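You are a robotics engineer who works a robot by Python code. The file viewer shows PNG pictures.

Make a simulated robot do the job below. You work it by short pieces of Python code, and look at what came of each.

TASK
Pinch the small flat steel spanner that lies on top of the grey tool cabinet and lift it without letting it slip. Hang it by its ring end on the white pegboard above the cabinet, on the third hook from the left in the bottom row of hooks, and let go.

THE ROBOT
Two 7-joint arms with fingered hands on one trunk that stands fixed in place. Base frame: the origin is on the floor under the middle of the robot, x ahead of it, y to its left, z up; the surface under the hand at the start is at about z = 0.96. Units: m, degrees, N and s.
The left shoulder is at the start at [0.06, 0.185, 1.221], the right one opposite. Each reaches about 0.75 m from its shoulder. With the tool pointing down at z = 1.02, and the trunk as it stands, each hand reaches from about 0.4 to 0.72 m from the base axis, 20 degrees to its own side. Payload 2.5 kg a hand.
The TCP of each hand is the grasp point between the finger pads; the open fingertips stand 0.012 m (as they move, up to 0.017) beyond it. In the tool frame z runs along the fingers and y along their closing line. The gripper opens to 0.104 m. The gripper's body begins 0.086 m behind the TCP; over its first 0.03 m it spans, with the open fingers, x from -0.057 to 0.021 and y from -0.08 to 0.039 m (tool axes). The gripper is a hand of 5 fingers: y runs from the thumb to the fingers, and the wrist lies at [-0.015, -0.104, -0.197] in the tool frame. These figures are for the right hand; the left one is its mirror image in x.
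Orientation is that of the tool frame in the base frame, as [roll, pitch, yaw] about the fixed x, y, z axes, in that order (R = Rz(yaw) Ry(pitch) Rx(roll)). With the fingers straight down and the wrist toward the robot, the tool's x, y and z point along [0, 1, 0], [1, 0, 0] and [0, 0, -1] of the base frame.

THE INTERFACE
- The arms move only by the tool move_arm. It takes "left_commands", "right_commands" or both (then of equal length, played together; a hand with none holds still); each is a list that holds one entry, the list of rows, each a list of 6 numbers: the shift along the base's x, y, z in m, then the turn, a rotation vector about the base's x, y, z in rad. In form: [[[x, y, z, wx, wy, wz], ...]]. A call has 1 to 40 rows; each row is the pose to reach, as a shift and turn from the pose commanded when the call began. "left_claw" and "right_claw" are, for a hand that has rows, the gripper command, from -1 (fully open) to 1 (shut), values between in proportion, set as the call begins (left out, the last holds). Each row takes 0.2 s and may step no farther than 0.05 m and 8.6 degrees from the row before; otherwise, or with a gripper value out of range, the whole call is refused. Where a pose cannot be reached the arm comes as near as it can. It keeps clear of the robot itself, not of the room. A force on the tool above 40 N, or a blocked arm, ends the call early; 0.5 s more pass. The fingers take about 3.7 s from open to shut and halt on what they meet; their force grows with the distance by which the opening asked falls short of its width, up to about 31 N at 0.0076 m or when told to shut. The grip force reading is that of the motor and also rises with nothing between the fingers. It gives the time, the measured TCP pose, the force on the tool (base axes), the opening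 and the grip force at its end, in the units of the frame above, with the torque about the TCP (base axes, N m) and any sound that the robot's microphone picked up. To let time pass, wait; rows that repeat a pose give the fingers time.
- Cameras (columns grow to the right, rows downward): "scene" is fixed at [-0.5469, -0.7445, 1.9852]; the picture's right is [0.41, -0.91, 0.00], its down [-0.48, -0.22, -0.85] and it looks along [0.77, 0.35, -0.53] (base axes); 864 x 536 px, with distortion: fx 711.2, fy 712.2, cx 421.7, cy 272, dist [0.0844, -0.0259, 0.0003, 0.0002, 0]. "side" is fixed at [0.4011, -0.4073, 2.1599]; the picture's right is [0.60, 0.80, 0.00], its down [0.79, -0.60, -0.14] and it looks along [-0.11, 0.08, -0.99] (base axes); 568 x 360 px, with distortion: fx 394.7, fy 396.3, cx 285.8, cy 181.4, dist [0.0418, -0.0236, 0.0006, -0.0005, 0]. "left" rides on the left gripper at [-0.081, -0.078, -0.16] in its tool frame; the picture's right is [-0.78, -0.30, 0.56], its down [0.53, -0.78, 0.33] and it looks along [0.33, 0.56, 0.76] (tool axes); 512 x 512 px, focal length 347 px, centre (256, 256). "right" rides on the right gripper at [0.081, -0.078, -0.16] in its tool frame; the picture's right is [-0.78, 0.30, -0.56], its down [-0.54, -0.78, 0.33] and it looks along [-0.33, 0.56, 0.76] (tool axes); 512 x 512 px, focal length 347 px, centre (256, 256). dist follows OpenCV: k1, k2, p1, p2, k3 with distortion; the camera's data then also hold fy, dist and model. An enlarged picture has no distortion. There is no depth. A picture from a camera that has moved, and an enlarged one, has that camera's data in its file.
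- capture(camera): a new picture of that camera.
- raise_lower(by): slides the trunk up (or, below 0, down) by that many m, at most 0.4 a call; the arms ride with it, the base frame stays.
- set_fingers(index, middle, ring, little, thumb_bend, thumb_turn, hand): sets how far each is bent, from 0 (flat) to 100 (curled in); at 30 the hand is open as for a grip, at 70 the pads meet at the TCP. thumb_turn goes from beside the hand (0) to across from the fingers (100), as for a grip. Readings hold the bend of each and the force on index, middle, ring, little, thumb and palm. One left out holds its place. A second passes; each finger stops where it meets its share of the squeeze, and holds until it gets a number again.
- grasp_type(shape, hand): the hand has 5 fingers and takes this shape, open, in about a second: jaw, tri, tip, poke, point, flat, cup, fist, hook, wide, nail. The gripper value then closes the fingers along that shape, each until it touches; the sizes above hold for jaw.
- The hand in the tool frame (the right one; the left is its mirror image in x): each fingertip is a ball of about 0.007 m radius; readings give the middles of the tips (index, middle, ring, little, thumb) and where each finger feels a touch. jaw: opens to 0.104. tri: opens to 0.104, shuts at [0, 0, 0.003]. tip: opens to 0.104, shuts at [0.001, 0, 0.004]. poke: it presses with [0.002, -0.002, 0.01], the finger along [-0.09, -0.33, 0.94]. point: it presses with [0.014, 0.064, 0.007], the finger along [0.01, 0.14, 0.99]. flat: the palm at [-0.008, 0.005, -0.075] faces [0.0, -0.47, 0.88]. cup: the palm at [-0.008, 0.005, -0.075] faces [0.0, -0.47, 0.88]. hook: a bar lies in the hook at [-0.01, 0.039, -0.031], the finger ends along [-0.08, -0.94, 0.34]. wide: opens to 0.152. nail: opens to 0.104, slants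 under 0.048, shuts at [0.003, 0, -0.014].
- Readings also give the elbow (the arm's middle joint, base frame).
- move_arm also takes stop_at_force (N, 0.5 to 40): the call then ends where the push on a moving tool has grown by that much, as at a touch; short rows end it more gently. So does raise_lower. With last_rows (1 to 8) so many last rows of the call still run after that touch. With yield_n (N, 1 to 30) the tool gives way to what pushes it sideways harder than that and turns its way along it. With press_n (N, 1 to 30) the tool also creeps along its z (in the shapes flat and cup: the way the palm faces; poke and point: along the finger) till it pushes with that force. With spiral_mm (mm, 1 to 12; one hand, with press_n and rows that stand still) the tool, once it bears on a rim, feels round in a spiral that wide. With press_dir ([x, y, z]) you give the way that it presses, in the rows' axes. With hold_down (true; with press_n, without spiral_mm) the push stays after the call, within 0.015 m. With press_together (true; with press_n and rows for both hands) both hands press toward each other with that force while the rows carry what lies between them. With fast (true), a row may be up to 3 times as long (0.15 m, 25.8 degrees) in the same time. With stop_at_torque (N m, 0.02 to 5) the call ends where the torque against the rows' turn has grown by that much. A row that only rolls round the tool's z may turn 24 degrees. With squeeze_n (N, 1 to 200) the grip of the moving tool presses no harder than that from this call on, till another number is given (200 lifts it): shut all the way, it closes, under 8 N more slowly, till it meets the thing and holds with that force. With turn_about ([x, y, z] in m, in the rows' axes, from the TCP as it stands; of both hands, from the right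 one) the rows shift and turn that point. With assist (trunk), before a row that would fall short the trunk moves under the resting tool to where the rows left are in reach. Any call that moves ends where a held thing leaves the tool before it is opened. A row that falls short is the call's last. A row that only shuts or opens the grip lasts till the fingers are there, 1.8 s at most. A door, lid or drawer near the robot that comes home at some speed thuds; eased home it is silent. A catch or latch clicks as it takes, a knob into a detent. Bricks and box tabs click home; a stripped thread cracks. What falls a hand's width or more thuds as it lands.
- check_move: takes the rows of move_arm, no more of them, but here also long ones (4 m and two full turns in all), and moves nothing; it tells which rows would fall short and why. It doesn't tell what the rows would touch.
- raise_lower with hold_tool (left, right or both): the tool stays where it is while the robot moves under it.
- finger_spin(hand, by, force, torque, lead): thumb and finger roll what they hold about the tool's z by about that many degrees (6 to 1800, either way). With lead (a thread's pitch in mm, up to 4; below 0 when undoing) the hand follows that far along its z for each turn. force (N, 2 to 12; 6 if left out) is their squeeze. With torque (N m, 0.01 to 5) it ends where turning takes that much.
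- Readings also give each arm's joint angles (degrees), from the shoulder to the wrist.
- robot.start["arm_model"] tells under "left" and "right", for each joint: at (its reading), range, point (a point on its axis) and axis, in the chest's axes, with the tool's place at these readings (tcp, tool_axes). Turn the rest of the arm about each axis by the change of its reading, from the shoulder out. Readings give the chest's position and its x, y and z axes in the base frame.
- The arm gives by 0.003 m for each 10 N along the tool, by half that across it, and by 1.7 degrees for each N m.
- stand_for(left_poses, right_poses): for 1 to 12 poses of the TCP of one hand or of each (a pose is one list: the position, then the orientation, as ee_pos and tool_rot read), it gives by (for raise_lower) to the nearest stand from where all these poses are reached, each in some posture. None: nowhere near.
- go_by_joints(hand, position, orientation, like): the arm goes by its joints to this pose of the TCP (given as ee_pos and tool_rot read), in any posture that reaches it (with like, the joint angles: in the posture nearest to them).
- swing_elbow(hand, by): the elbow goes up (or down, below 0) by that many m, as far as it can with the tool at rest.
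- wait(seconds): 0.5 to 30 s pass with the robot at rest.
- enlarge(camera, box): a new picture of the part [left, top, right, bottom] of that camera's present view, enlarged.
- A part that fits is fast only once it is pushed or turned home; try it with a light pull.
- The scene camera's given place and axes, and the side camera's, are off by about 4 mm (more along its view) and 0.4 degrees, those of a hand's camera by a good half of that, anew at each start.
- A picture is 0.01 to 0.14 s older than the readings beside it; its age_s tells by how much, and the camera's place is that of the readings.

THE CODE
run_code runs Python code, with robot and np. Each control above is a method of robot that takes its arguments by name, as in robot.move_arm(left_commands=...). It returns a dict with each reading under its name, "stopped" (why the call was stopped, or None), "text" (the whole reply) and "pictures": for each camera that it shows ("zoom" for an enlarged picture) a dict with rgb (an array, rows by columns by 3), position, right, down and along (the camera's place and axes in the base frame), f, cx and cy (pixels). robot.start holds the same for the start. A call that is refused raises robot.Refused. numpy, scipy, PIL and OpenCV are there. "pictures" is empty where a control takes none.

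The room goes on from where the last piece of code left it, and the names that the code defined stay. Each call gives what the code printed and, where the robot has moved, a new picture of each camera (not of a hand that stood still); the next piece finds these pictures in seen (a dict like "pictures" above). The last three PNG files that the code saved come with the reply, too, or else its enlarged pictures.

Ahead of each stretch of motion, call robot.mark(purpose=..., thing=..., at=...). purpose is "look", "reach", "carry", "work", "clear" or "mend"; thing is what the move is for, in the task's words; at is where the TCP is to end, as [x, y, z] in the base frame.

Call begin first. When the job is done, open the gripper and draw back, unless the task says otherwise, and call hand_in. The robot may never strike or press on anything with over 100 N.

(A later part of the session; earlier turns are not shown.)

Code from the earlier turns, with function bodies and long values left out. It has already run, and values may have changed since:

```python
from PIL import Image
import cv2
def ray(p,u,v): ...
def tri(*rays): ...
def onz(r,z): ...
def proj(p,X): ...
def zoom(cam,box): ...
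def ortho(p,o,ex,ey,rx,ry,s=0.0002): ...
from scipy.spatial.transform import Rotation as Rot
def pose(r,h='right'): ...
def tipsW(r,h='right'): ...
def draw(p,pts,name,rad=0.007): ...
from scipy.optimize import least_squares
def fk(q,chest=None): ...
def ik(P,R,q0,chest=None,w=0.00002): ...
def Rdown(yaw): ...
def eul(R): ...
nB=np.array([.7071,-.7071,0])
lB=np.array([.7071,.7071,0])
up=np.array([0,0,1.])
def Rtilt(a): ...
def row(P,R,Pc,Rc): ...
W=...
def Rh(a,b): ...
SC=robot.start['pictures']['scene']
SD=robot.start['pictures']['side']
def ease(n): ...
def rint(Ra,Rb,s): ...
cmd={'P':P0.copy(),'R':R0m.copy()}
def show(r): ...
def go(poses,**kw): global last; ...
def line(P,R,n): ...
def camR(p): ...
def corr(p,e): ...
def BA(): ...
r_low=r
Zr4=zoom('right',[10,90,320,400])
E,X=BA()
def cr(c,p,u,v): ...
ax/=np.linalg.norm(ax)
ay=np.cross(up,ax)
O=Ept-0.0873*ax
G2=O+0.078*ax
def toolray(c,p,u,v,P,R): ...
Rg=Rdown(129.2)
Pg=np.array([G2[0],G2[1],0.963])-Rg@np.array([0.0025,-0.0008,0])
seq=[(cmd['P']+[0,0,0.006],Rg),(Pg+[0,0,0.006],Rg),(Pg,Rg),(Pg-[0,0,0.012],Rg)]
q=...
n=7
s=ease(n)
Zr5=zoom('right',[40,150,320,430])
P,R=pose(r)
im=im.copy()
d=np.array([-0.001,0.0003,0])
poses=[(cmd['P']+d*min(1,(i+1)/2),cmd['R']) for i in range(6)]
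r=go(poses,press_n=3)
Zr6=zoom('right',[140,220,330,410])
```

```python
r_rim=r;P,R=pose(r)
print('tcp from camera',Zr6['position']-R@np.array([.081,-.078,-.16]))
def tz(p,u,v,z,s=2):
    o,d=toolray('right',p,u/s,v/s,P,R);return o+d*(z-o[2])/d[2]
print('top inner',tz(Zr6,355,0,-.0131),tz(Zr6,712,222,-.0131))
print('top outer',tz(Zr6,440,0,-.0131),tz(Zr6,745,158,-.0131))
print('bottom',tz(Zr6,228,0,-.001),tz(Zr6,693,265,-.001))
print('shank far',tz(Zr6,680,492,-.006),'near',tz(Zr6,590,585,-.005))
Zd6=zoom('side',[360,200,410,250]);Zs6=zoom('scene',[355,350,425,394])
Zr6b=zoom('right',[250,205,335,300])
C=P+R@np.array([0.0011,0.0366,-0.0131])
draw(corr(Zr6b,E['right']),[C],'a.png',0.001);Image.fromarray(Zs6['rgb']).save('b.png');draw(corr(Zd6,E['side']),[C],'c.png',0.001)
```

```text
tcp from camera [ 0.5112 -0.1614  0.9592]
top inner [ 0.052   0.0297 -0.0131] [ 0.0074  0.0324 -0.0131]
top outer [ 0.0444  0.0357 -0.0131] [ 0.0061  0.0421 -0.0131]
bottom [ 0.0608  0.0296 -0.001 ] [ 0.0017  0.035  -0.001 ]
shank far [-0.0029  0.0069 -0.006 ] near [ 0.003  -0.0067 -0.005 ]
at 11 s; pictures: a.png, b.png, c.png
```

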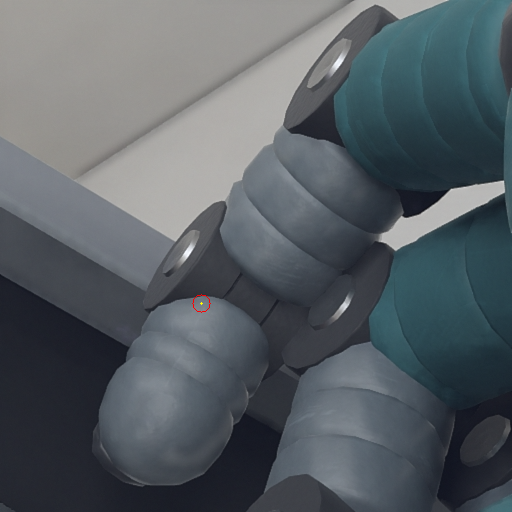

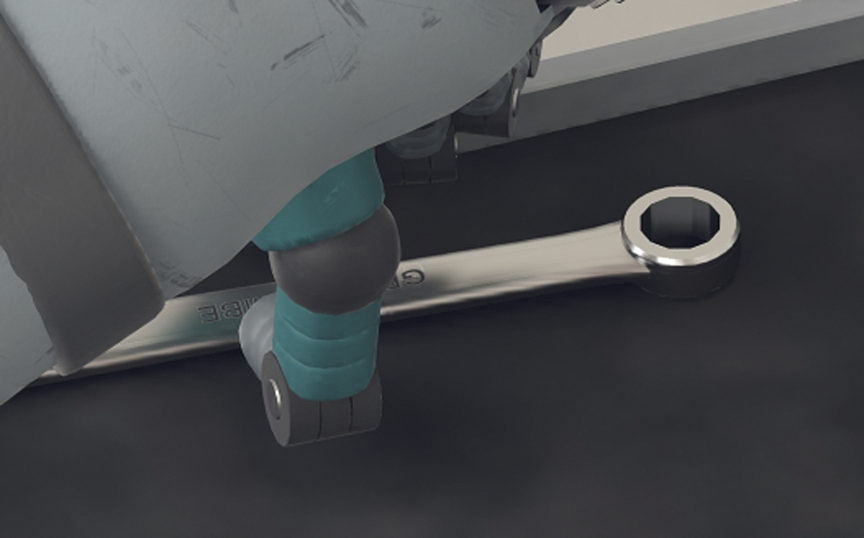

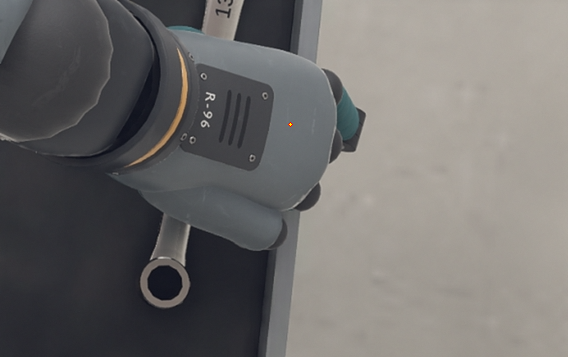

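```python
d=Rg@np.array([0.0005,-0.009,0])
robot.mark(purpose='reach',thing='small flat steel spanner',at=[float(x) for x in (cmd['P']+d-up*0.0055)])
poses=[(cmd['P']+d*min(1,(i+1)/6),cmd['R']) for i in range(9)]
r=go(poses,press_n=3)
Zr7=zoom('right',[140,220,330,410])
Image.fromarray(Zr7['rgb']).resize((1024,1024),Image.BICUBIC).save('a.png')
Zs7=zoom('scene',[355,350,425,394]);Image.fromarray(Zs7['rgb']).save('b.png')
```

```text
{'stopped': None, 'time': 12.7, 'ee_pos': [0.5029, -0.1658, 0.9535], 'tool_rot': [-179.9, 0.2, 129.3], 'ft_force': [1.4, -1.0, 1.3], 'mean force': [0.17, 0.06, 0.74], 'wrist_torque': [0.0, 0.01, -0.01], 'opening': 0.0238, 'gripper_force': 0.0, 'shape': 'nail', 'bend': [71.0, 93.0, 95.0, 96.0, 50.0, 100.0], 'finger forces': [1.0, 0.0, 0.0, 0.0, 0.8, 0.0], 'fingertips': [[0.0021, 0.0192, -0.0137], [-0.0091, -0.0047, -0.0475], [-0.0252, -0.0076, -0.0558], [-0.036, -0.0078, -0.0615], [0.002, -0.0204, -0.0144]], 'touch': [[0.0049, 0.0151, -0.0076], None, None, None, [0.0024, -0.0201, -0.007]], 'joint angles': [-59.2, 143.5, 26.0, 97.0, 128.7, -10.1, -15.0], 'elbow': [0.2605, -0.3394, 1.3198], 'chest position': [0.0027, -0.002, 1.2213]}
at 13 s; pictures: scene, right, side, a.png, b.png
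```

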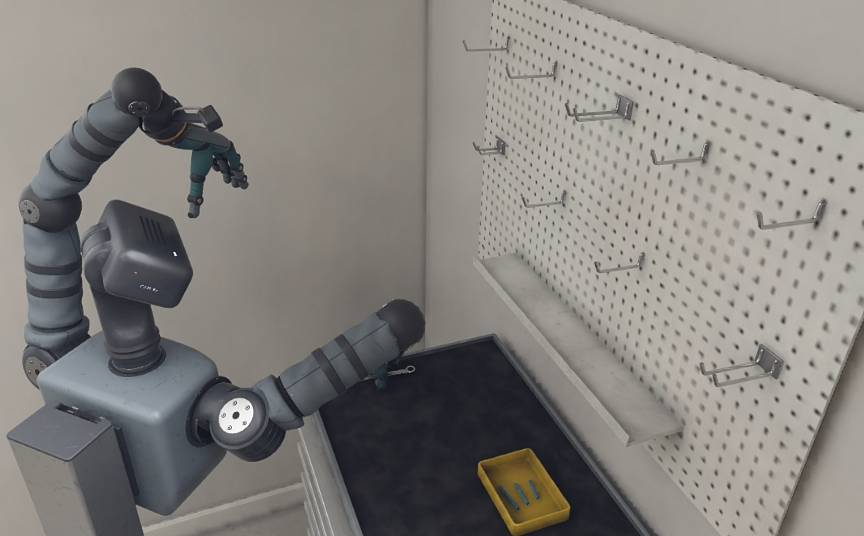

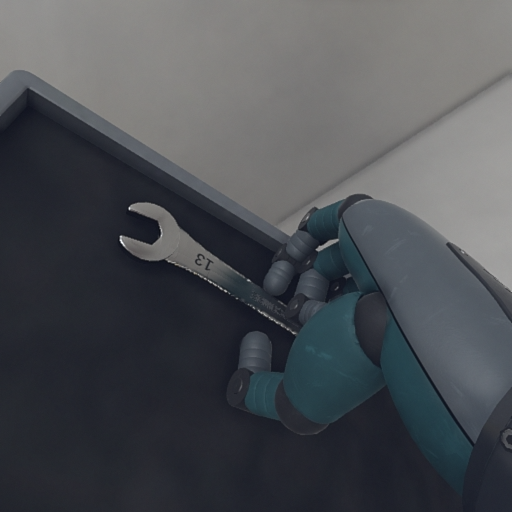

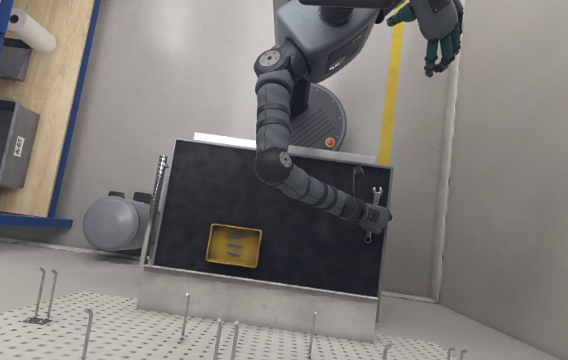

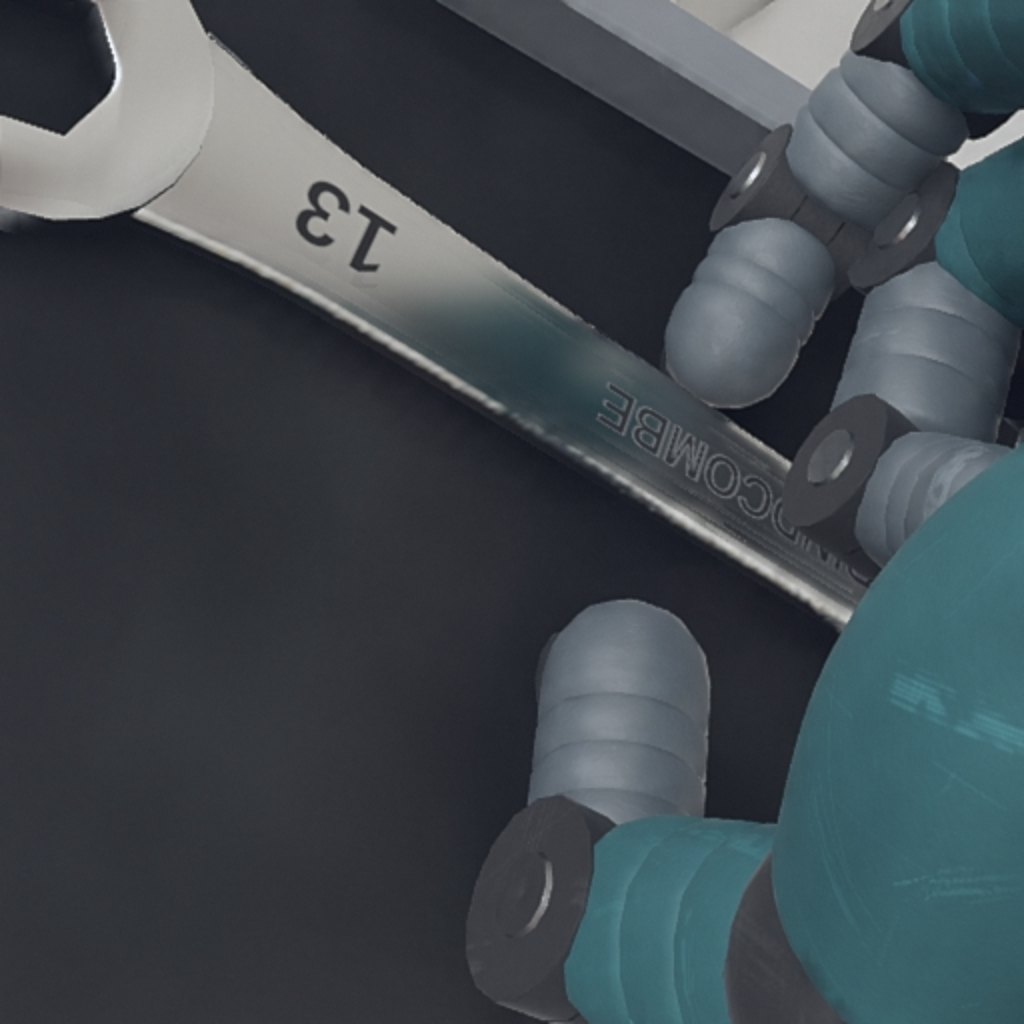

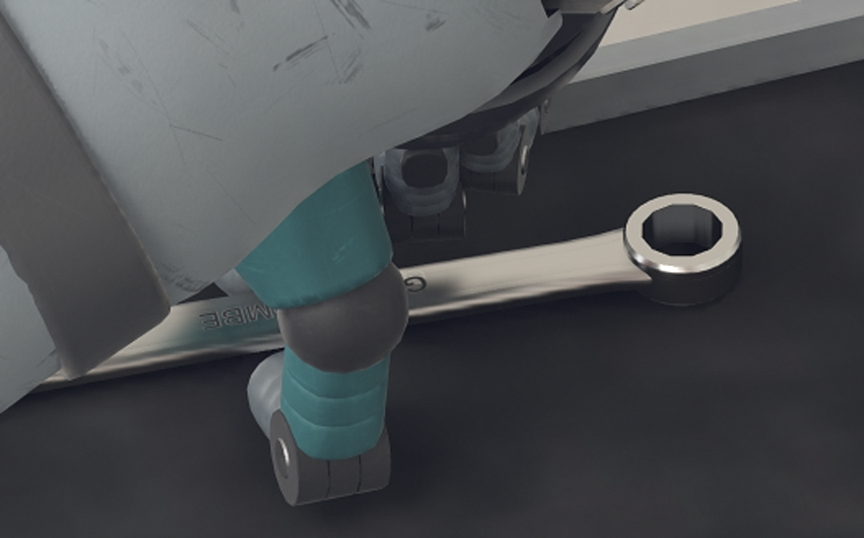

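```python
robot.mark(purpose='reach',thing='small flat steel spanner',at=[float(x) for x in cmd['P']])
r=go([(cmd['P'],cmd['R'])]*2,press_n=3,squeeze_n=5,right_claw=1)
Zr8=zoom('right',[140,220,330,410])
Image.fromarray(Zr8['rgb']).resize((1024,1024),Image.BICUBIC).save('a.png')
Zs8=zoom('scene',[355,350,425,394]);Image.fromarray(Zs8['rgb']).save('b.png')
```

```text
{'stopped': None, 'time': 14.4, 'ee_pos': [0.5032, -0.1662, 0.9534], 'tool_rot': [-179.9, 0.2, 129.3], 'ft_force': [0.1, 0.9, 3.3], 'mean force': [0.59, 0.47, 2.64], 'wrist_torque': [0.02, 0.02, -0.02], 'opening': 0.0092, 'gripper_force': 4.9, 'shape': 'nail', 'bend': [74.0, 97.0, 99.0, 100.0, 50.0, 100.0], 'finger forces': [4.8, 0.0, 0.1, 0.0, 3.2, 0.1], 'fingertips': [[0.0036, 0.0109, -0.0139], [-0.0086, -0.0042, -0.0525], [-0.0241, -0.0084, -0.0611], [-0.0359, -0.0084, -0.0663], [0.0028, -0.013, -0.0152]], 'touch': [[0.0056, 0.0072, -0.0111], None, None, None, [0.0026, -0.0082, -0.0115]], 'joint angles': [-59.4, 143.2, 26.3, 96.8, 128.7, -10.4, -15.1], 'elbow': [0.2593, -0.3382, 1.3189], 'chest position': [0.0026, -0.0017, 1.2213]}
at 14 s; pictures: scene, right, side, a.png, b.png
```

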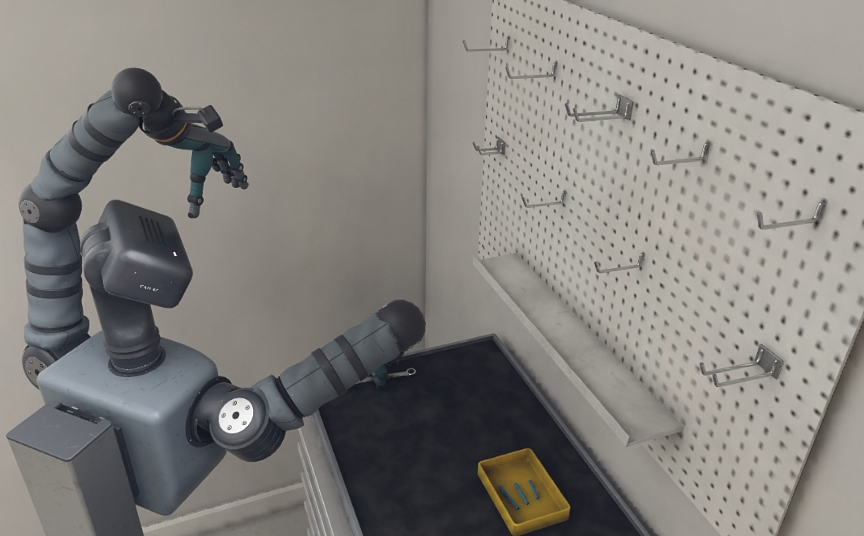

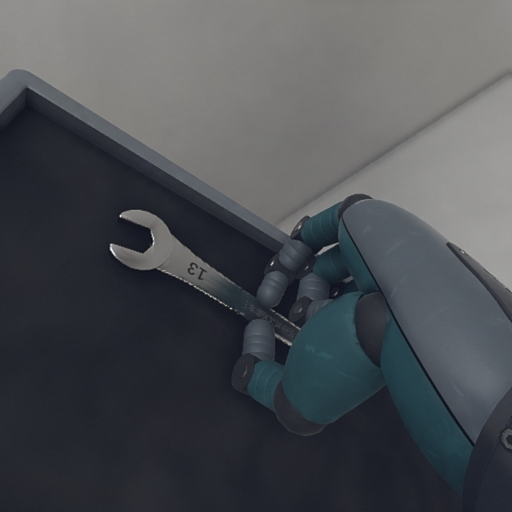

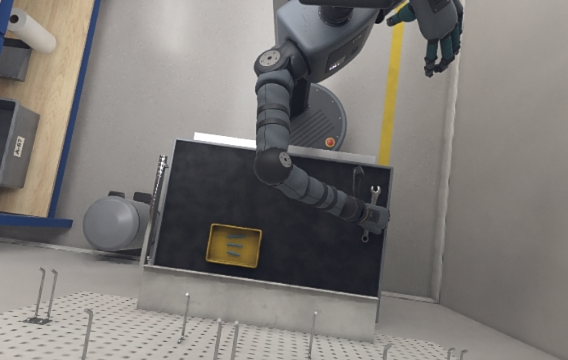

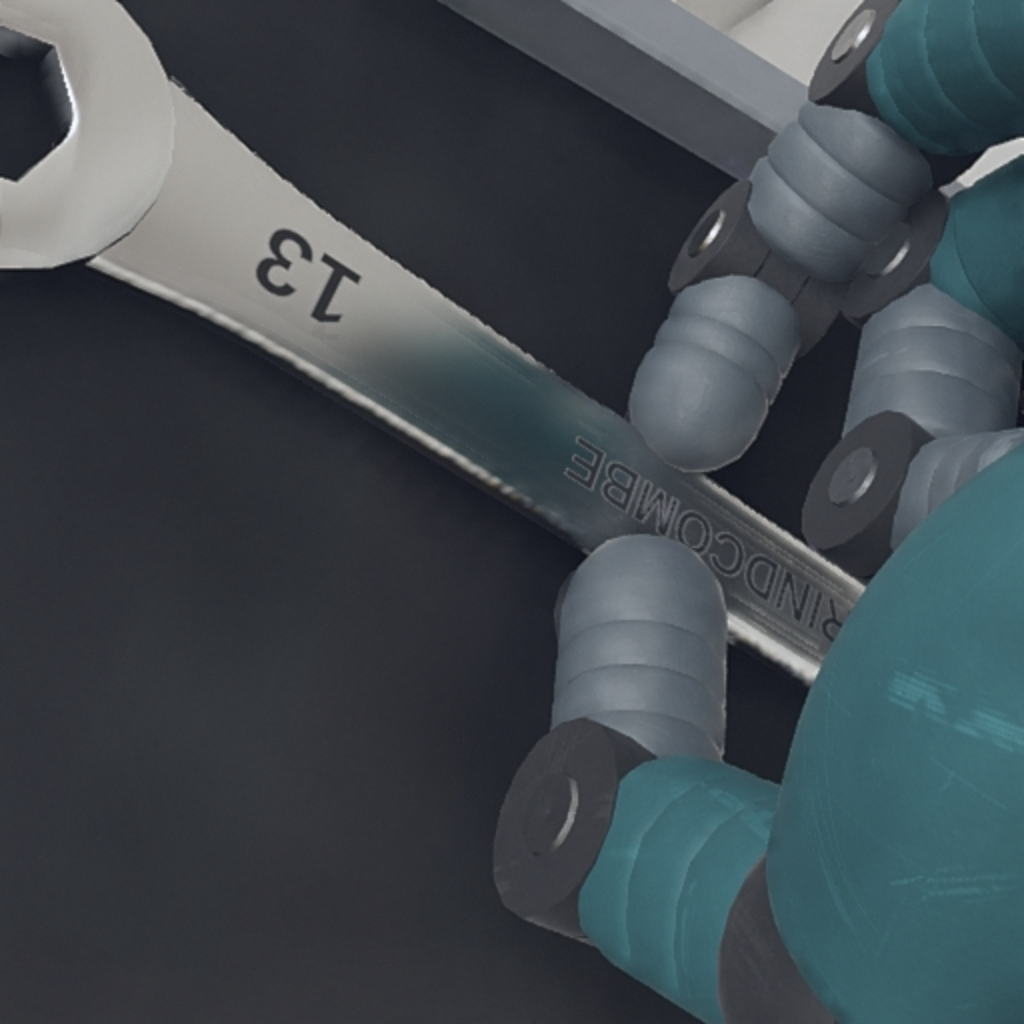

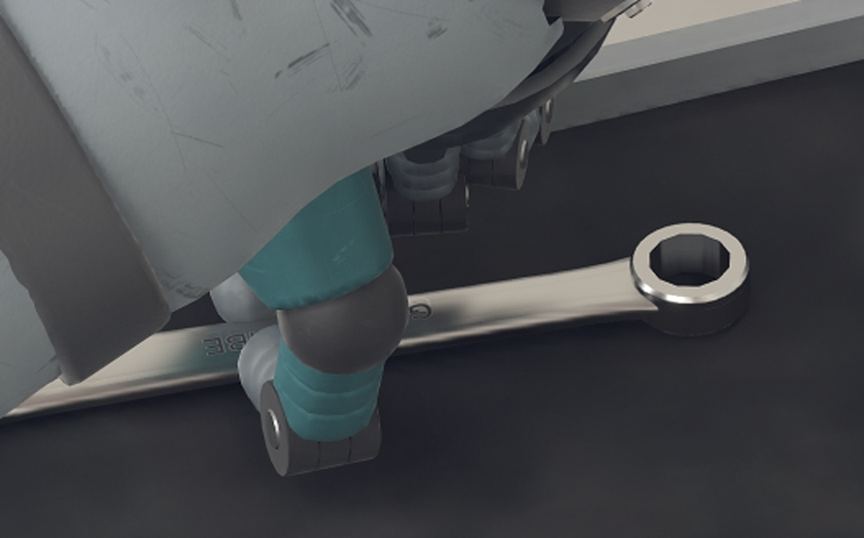

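```python
r_grip=r
Zd8=zoom('side',[340,175,410,250]);Zr8w=zoom('right',[90,180,320,410])
robot.mark(purpose='carry',thing='small flat steel spanner',at=[float(x) for x in cmd['P']+up*0.048])
r=go([(cmd['P']+up*0.008*(i+1),cmd['R']) for i in range(6)]);r_lift=r
Zr9=zoom('right',[90,180,320,410])
Image.fromarray(np.hstack([Zr8w['rgb'],Zr9['rgb']])).save('a.png')
Zs9=zoom('scene',[355,335,425,379]);Image.fromarray(Zs9['rgb']).save('b.png')
Zd9=zoom('side',[340,175,410,250]);Image.fromarray(np.hstack([Zd8['rgb'],Zd9['rgb']])).save('c.png')
```

```text
{'stopped': None, 'time': 16.0, 'ee_pos': [0.5017, -0.1691, 0.9985], 'tool_rot': [-179.9, 0.2, 129.3], 'ft_force': [-0.2, -0.2, -0.9], 'wrist_torque': [0.0, 0.02, 0.0], 'opening': 0.0072, 'gripper_force': 5.0, 'shape': 'nail', 'bend': [75.0, 100.0, 100.0, 100.0, 50.0, 100.0], 'finger forces': [4.0, 0.0, 0.1, 0.0, 3.8, 0.0], 'fingertips': [[0.0043, 0.0091, -0.0145], [-0.009, -0.0036, -0.0567], [-0.0252, -0.0068, -0.0639], [-0.0373, -0.0056, -0.0687], [0.0032, -0.013, -0.0136]], 'touch': [[0.0037, 0.0037, -0.0102], None, None, None, [0.0005, -0.0081, -0.0074]], 'joint angles': [-52.1, 141.1, 27.6, 98.7, 129.0, -17.4, -14.0], 'elbow': [0.2411, -0.346, 1.3417], 'chest position': [0.0027, -0.002, 1.2212]}
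at 16 s; pictures: scene, right, side, a.png, b.png, c.png
```

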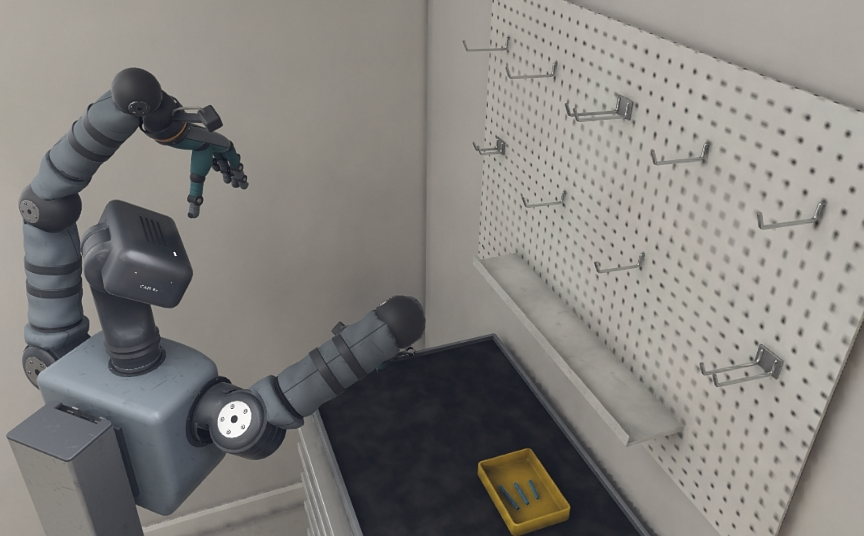

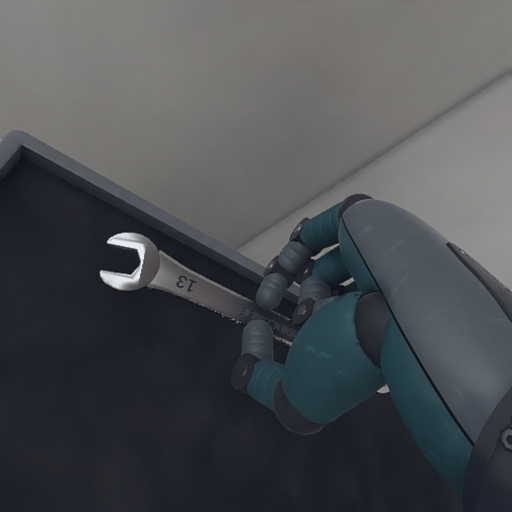

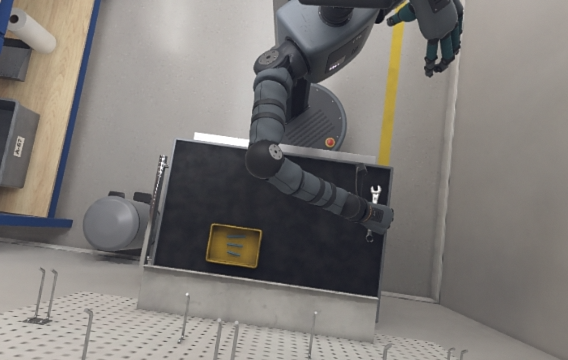

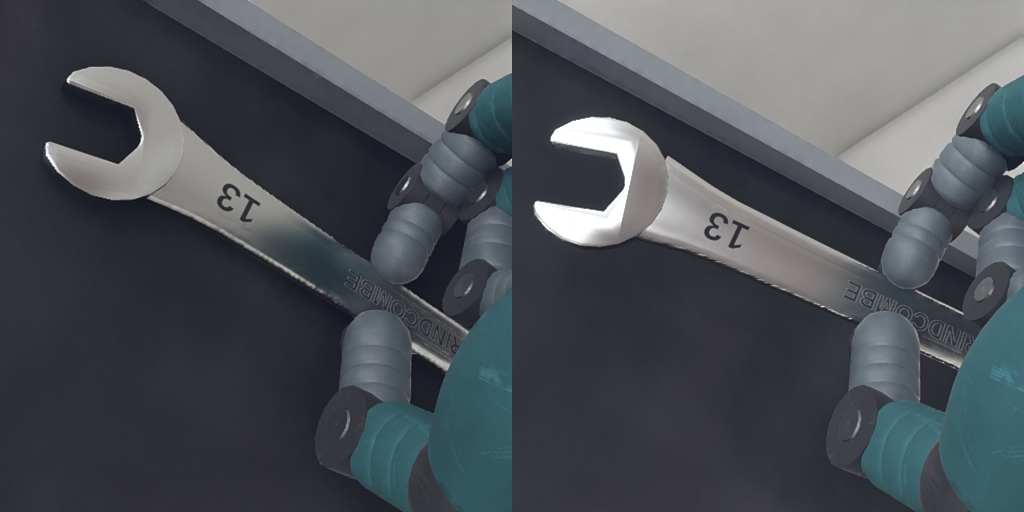

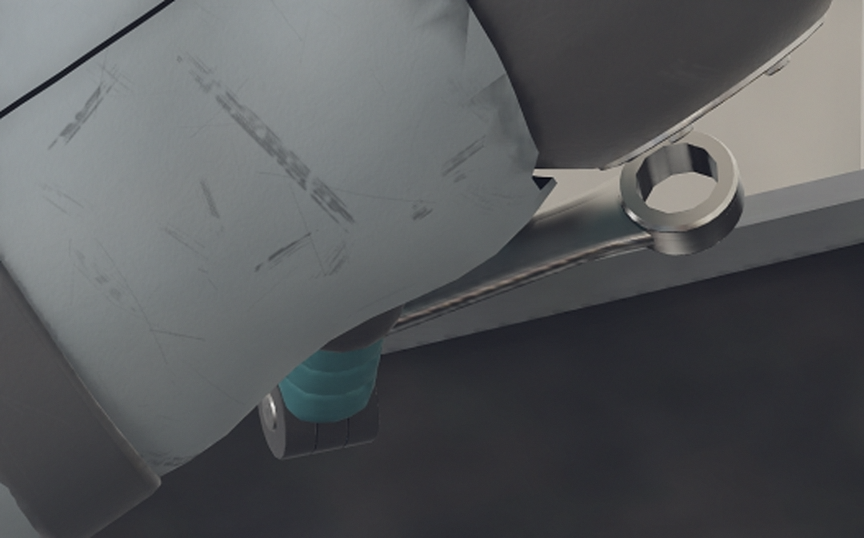

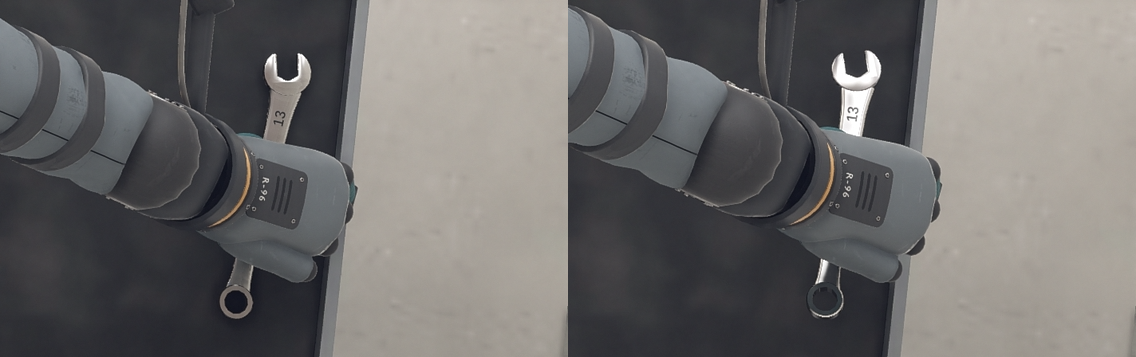

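```python
M={'ring':(0,0,.00425),'ringb':(0,0,-.00425),'ringm':(0,0,0),'cA':(.144,.007,.00275),'cB':(.1475,-.0061,.00275),'tA':(.1573,.0112,.00275),'tB':(.161,-.0025,.00275),'13':(.1184,-.0004,.002),'E':(.0878,0,.002),'G':(.0468,0,.002)}
def fitsp(ob,P,R,x0=None,verbose=True):
    Rn=np.diag([1,-1,-1.])
    def f(x):
        Rs=R@Rot.from_rotvec(x[3:]).as_matrix()@Rn;O=P+R@x[:3];res=[]
        for c,p,n,uv,s in ob:
            q=corr(p,E[c]);Xn=O+Rs@np.array(M[n]);d=(Xn-q['position'])@q['along']
            res.append((proj(q,Xn)-uv)*d/p['f']/s)
        return np.concatenate(res+[x[3:]/0.5])
    s=least_squares(f,np.array([-.075,0,-.011,0,0,0.]))
    Rt=Rot.from_rotvec(s.x[3:]).as_matrix()@Rn
    if verbose: print('ring in tool',s.x[:3],'rot deg',np.degrees(s.x[3:]).round(1),'grip pt',s.x[:3]+Rt@[.078,0,0],'res',s.fun.round(1))
    return s.x[:3],Rt
P,R=pose(r_grip)
fitsp([('right',Zr8w,'cA',(118,163),.0003),('right',Zr8w,'cB',(134,107),.0003),('right',Zr8w,'tA',(47,144),.0004),('right',Zr8w,'tB',(68,80),.0004),('right',Zr8w,'13',(238,203),.0005),('right',Zr8w,'E',(348,278),.0005),('scene',Zs8,'ring',(690,259),.001),('side',Zd8,'ring',(236,301),.001)],P,R)
P,R=pose(r_lift)
o_t,R_t=fitsp([('right',Zr9,'cA',(604-512,211),.0003),('right',Zr9,'cB',(616-512,154),.0003),('right',Zr9,'tA',(535-512,203),.0004),('right',Zr9,'tB',(552-512,138),.0004),('right',Zr9,'13',(726-512,231),.0005),('right',Zr9,'E',(847-512,291),.0005),('scene',Zs9,'ring',(678,178),.001),('side',Zd9,'ring',(825-568,299),.001)],P,R)
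c=robot.enlarge(camera='right',box=[90,180,320,410]);print(c['text'][:200])
Image.fromarray(np.hstack([Zr9['rgb'],c['pictures']['zoom']['rgb']])).save('a.png')
Zr9b=zoom('right',[225,275,305,355]);Image.fromarray(Zr9b['rgb']).save('b.png')
```

```text
ring in tool [-0.073  -0.0038 -0.0118] rot deg [ 0.6 -0.2  0.5] grip pt [ 0.005  -0.0031 -0.0115] res [ 0.6  0.7  0.4 -0.1  0.1 -0.4 -0.5  0.8  0.1  0.2  0.1 -1.3 -1.5  0.3
 -0.8 -1.8  0.  -0.   0. ]
ring in tool [-0.0726  0.0004 -0.0263] rot deg [ -7.2 -12.3  -2.4] grip pt [ 0.0035 -0.0018 -0.0096] res [-0.1  0.2  0.8 -0.3 -0.5 -0.6 -0.9  1.3  0.4  0.3  0.1 -1.5  0.3  0.2
 -0.9 -0.  -0.3 -0.4 -0.1]
2.23 times; it has an f, cx and cy of its own
at 16 s; pictures: a.png, b.png
```

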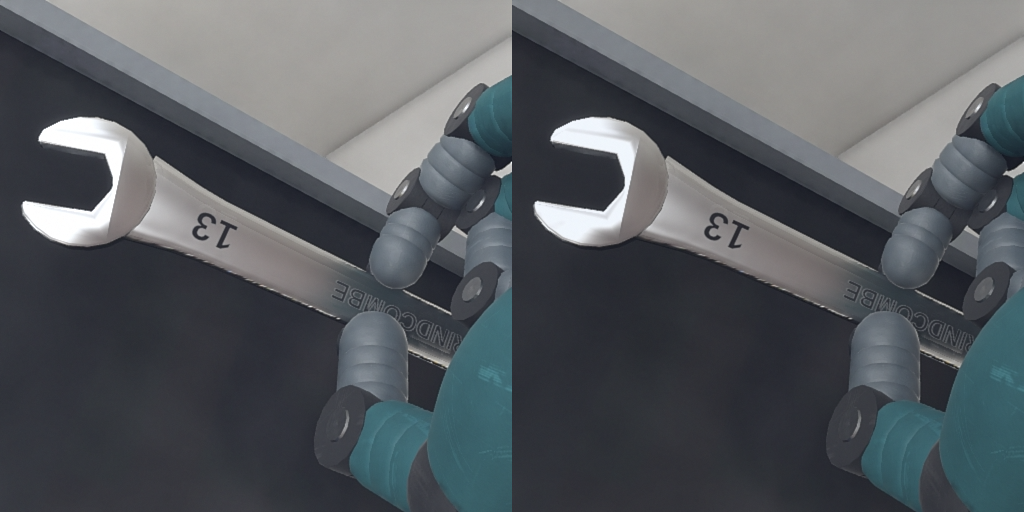

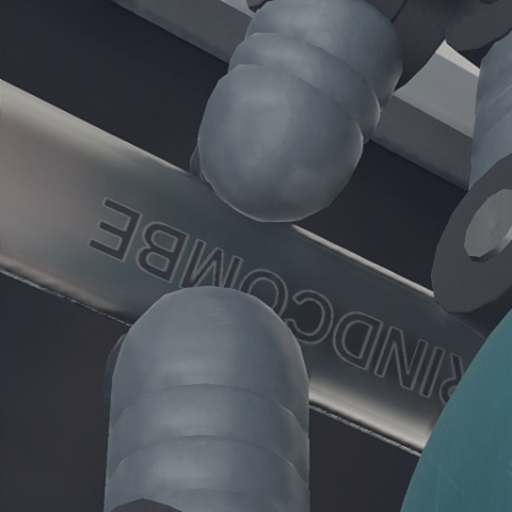

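```python
Rn=np.diag([1,-1,-1.])
tip,bend,root=X['tip'].copy(),X['bend'].copy(),X['root'].copy()
td=(tip-bend)/np.linalg.norm(tip-bend);print(td,td@nB,td@lB,np.linalg.norm(tip-bend),(root-bend)@nB,(root-bend)@lB,(root-bend)[2])
def toolfor(Xr,a,b):
    R=Rh(a,b)@(R_t@Rn).T
    return Xr-R@o_t,R
for a in (35,40,45):
  for b in (0,15,30):
    Xr=tip+td*0.02;Pt,Rt=toolfor(Xr,a,b)
    q,e=ik(Pt,Rt,np.array([0,115,41,60,115,-90,-60.]))
    t=robot.check_move(right_commands=[[row(p,r_,cmd['P'],cmd['R']) for p,r_ in [W[3],(Pt,Rt)]]])['text'].split('\n')[0]
    pts=fk(q)[2]
    print(a,b,Pt,q.round(0),round(e,4),'ring px',proj(SC,Xr).round(),'wrist',proj(SC,pts[5]).round(),proj(SC,Pt+Rt@[-.057,-.05,-.12]).round(),proj(SC,Pt+Rt@[-.05,-.015,-.065]).round(),t[:90])
for Xr,a,b in [(bend,57,15),(bend+nB*.015,80,5),(bend+nB*.025,90,0)]:
    Pt,Rt=toolfor(Xr,a,b);q,e=ik(Pt,Rt,q);print(Pt,q.round(),e)
```

```text
[-0.3198  0.3054  0.8969] -0.4420761644757629 -0.010245238224031235 0.019917701105083355 0.0686715613012384 1.2019592406197512e-05 -0.003701507285921668
35 0 [ 0.3301 -0.5607  1.4053] [ -18.  135.   42.    9.  119. -108.  -88.] 0.026 ring px [594. 256.] wrist [525. 220.] [581. 222.] [577. 247.] right hand would fall short: row 2 (row 2: the arm is stretched; short by 0.059 m and 3.0 
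35 15 [ 0.3457 -0.5483  1.4069] [ -19.  135.   44.    9.  120. -103.  -73.] 0.0109 ring px [594. 256.] wrist [525. 219.] [575. 227.] [574. 246.] right hand would fall short: row 2 (row 2: the arm is stretched; short by 0.025 m and 2.0 
35 30 [ 0.3632 -0.5398  1.4113] [-13. 130.  42.  23. 118. -94. -52.] 0.0 ring px [594. 256.] wrist [520. 216.] [569. 231.] [572. 245.] every row is in reach
40 0 [ 0.3335 -0.5641  1.4006] [ -18.  134.   43.    9.  119. -106.  -90.] 0.0145 ring px [594. 256.] wrist [527. 223.] [576. 227.] [575. 249.] right hand would fall short: row 2 (row 2: the arm is stretched; short by 0.035 m and 2.0 
40 15 [ 0.349  -0.5516  1.4023] [ -15.  132.   44.   16.  119. -100.  -73.] 0.0001 ring px [594. 256.] wrist [527. 223.] [570. 232.] [573. 249.] every row is in reach
40 30 [ 0.3662 -0.5427  1.4073] [ -3. 123.  40.  41. 113. -87. -47.] 0.0 ring px [594. 256.] wrist [512. 228.] [564. 236.] [571. 248.] every row is in reach
45 0 [ 0.3372 -0.5677  1.3963] [ -18.  133.   44.    9.  118. -104.  -92.] 0.0033 ring px [594. 256.] wrist [530. 227.] [571. 231.] [574. 252.] right hand would fall short: row 2 (row 2: the arm is stretched; short by 0.006 m and 0.0 
45 15 [ 0.3525 -0.5551  1.3982] [ -3. 123.  41.  38. 114. -92. -65.] 0.0 ring px [594. 256.] wrist [519. 234.] [566. 237.] [571. 251.] every row is in reach
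45 30 [ 0.3694 -0.546   1.4037] [  3. 118.  39.  52. 107. -83. -44.] 0.0 ring px [594. 256.] wrist [505. 239.] [560. 241.] [569. 250.] every row is in reach
[ 0.3747 -0.5767  1.3543] [ 11. 103.  38.  65.  96. -80. -60.] 8.49398117656628e-06
[ 0.3962 -0.6167  1.345 ] [ 15.  86.  44.  77.  79. -71. -80.] 9.12152839589747e-06
[ 0.408  -0.638   1.3453] [ 14.  82.  45.  77.  77. -64. -92.] 2.631420652331406e-06
at 16 s; pictures: scene, side
```

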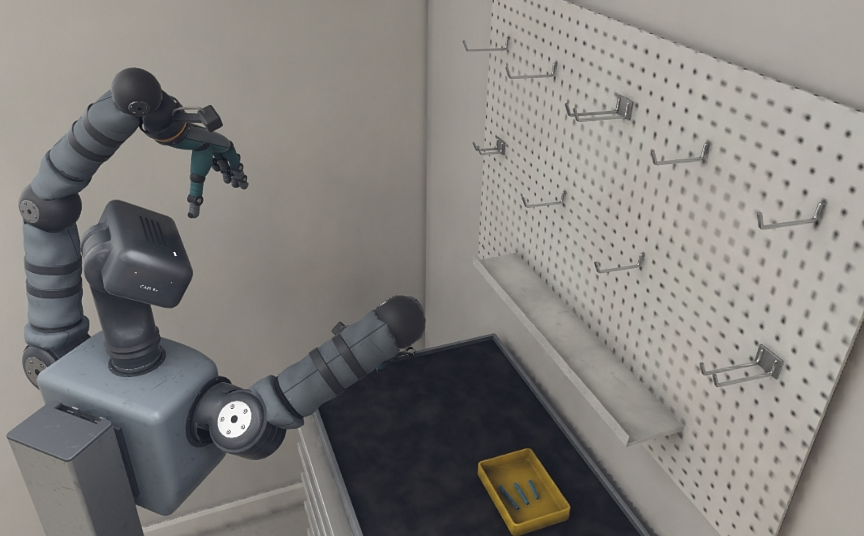

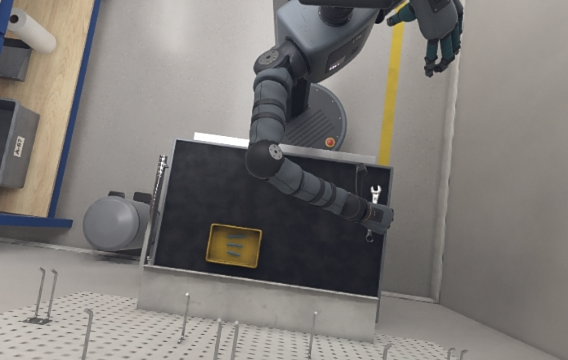

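```python
robot.mark(purpose='carry',thing='small flat steel spanner',at=[float(x) for x in pose(r_lift)[0]+up*0.06])
r=robot.raise_lower(by=0.06);show(r);last=r
cmd['P'],cmd['R']=pose(r)
Zr10=zoom('right',[90,180,320,410])
Image.fromarray(np.hstack([Zr9['rgb'],Zr10['rgb']])).save('a.png')
```

```text
{'stopped': None, 'time': 17.3, 'ee_pos': [0.502, -0.167, 1.0587], 'tool_rot': [-179.8, 0.2, 129.3], 'ft_force': [0.5, -0.1, 0.4], 'wrist_torque': [0.02, -0.02, 0.0], 'opening': 0.0066, 'gripper_force': 5.2, 'shape': 'nail', 'bend': [75.0, 100.0, 100.0, 100.0, 50.0, 100.0], 'finger forces': [5.1, 0.1, 0.0, 0.0, 4.6, 0.1], 'fingertips': [[0.0043, 0.0091, -0.0145], [-0.009, -0.0036, -0.0567], [-0.0252, -0.0052, -0.0643], [-0.0373, -0.0056, -0.0687], [0.0032, -0.013, -0.0136]], 'touch': [[0.004, 0.005, -0.01], None, None, None, [0.0006, -0.0076, -0.0067]], 'joint angles': [-52.4, 141.1, 27.7, 98.7, 128.6, -17.4, -13.7], 'elbow': [0.2417, -0.3472, 1.3986], 'chest position': [0.0029, -0.0014, 1.2807]}
at 17 s; pictures: scene, right, left, side, a.png
```

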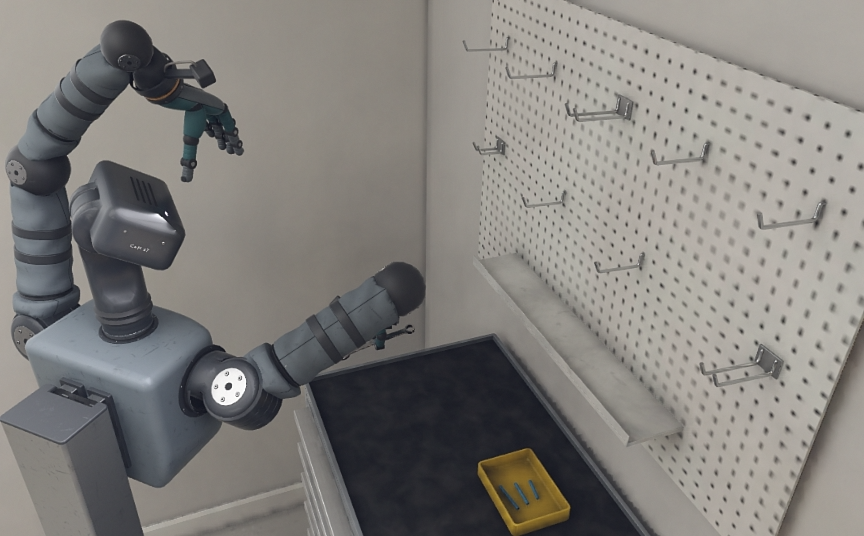

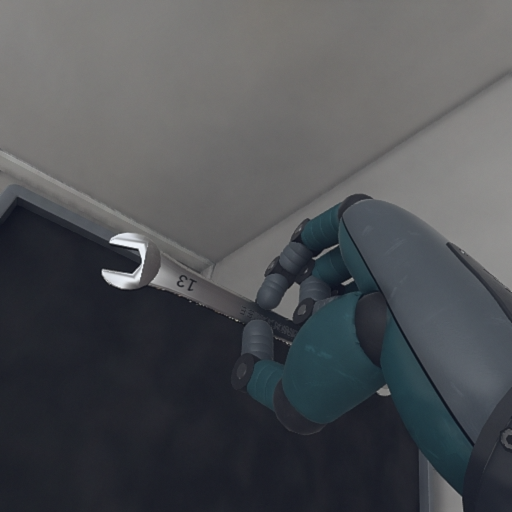

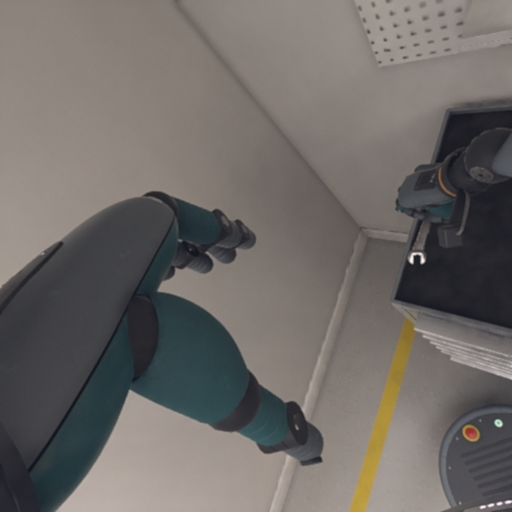

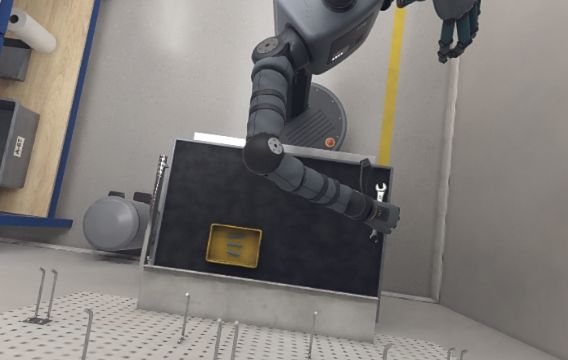

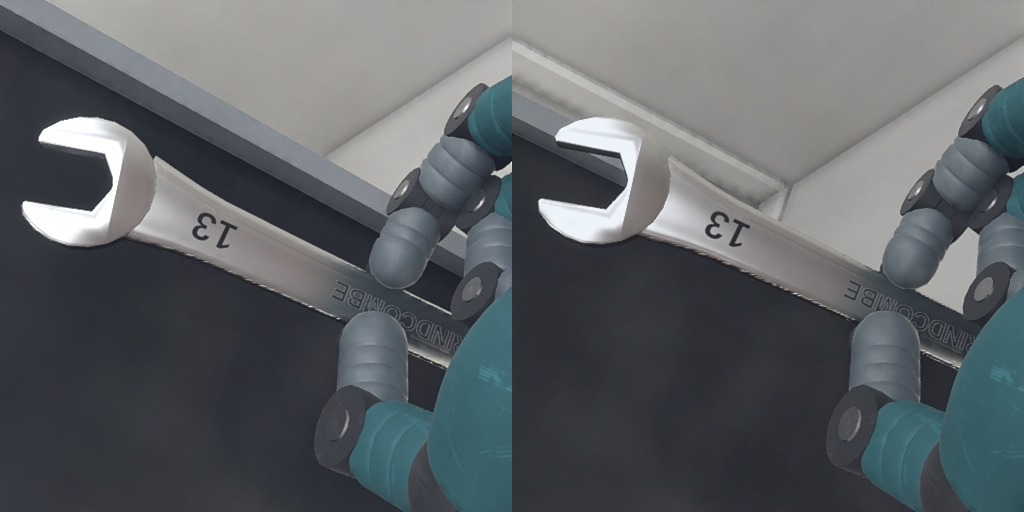

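```python
def nlz(n,l,z): return nB*n+lB*l+up*z
def tonlz(X): return np.array([X@nB,X@lB,X[2]])
aT,bT=40,15
Xe=tip+td*0.028;Pe,Re=toolfor(Xe,aT,bT)
Xs=cmd['P']+cmd['R']@o_t
C1=Xs+nlz(0.01,-0.15,0.08);C2=Xe+nlz(-0.08,0.06,-0.01)
poses=[]
for s in ease(28):
    Xr=(1-s)**3*Xs+3*s*(1-s)**2*C1+3*s*s*(1-s)*C2+s**3*Xe
    R=rint(cmd['R'],Re,s);poses.append((Xr-R@o_t,R))
print([tonlz(P+R@o_t).round(3).tolist() for P,R in poses[::3]],tonlz(tip))
t=robot.check_move(right_commands=[[row(p,r_,cmd['P'],cmd['R']) for p,r_ in poses]])['text'];print(t)
if t.startswith('every row'):
    robot.mark(purpose='carry',thing='small flat steel spanner',at=[float(x) for x in Pe])
    r=go(poses);r_h1=r
    def looks(Xc):
        u=proj(corr(SC,E['scene']),Xc);v=proj(corr(SD,E['side']),Xc)
        A=zoom('scene',[u[0]-36,u[1]-22,u[0]+36,u[1]+23]);B=zoom('side',[v[0]-28,v[1]-18,v[0]+28,v[1]+17]);C=zoom('right',[90,180,320,410])
        Image.fromarray(A['rgb']).save('a.png');Image.fromarray(B['rgb']).resize((B['rgb'].shape[1]*2,B['rgb'].shape[0]*2),Image.BICUBIC).save('b.png');Image.fromarray(C['rgb']).save('c.png')
        return A,B,C
    A1,B1,C1=looks(tip+td*0.012)
```

```text
[[0.545, 0.229, 1.086], [0.547, 0.208, 1.099], [0.552, 0.163, 1.132], [0.563, 0.098, 1.192], [0.581, 0.024, 1.273], [0.605, -0.047, 1.355], [0.632, -0.103, 1.418], [0.658, -0.14, 1.452], [0.677, -0.158, 1.463], [0.683, -0.164, 1.465]] [ 0.6956 -0.1633  1.4397]
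every row is in reach
right fingertips at the last pose, as now bent (base frame): [[0.349, -0.537, 1.421], [0.332, -0.538, 1.464], [0.334, -0.55, 1.477], [0.337, -0.558, 1.487], [0.33, -0.548, 1.419]]
{'stopped': None, 'time': 24.0, 'ee_pos': [0.3461, -0.5496, 1.4095], 'tool_rot': [174.6, 25.7, 115.5], 'ft_force': [-0.8, -0.5, -0.4], 'wrist_torque': [0.03, -0.05, -0.03], 'opening': 0.0067, 'gripper_force': 4.2, 'shape': 'nail', 'bend': [75.0, 100.0, 100.0, 100.0, 50.0, 100.0], 'finger forces': [5.1, 0.0, 0.1, 0.0, 4.7, 0.1], 'fingertips': [[0.0043, 0.0091, -0.0145], [-0.009, -0.0036, -0.0567], [-0.0252, -0.0052, -0.0643], [-0.0373, -0.0056, -0.0687], [0.0035, -0.0128, -0.0141]], 'touch': [[0.0036, 0.0055, -0.0102], None, None, None, [-0.0002, -0.0075, -0.0073]], 'joint angles': [13.6, 125.3, 2.9, 53.3, 135.0, -81.6, -63.7], 'elbow': [0.042, -0.4073, 1.4382], 'chest position': [0.0015, -0.0028, 1.2811]}
at 24 s; pictures: scene, right, side, a.png, b.png, c.png
```

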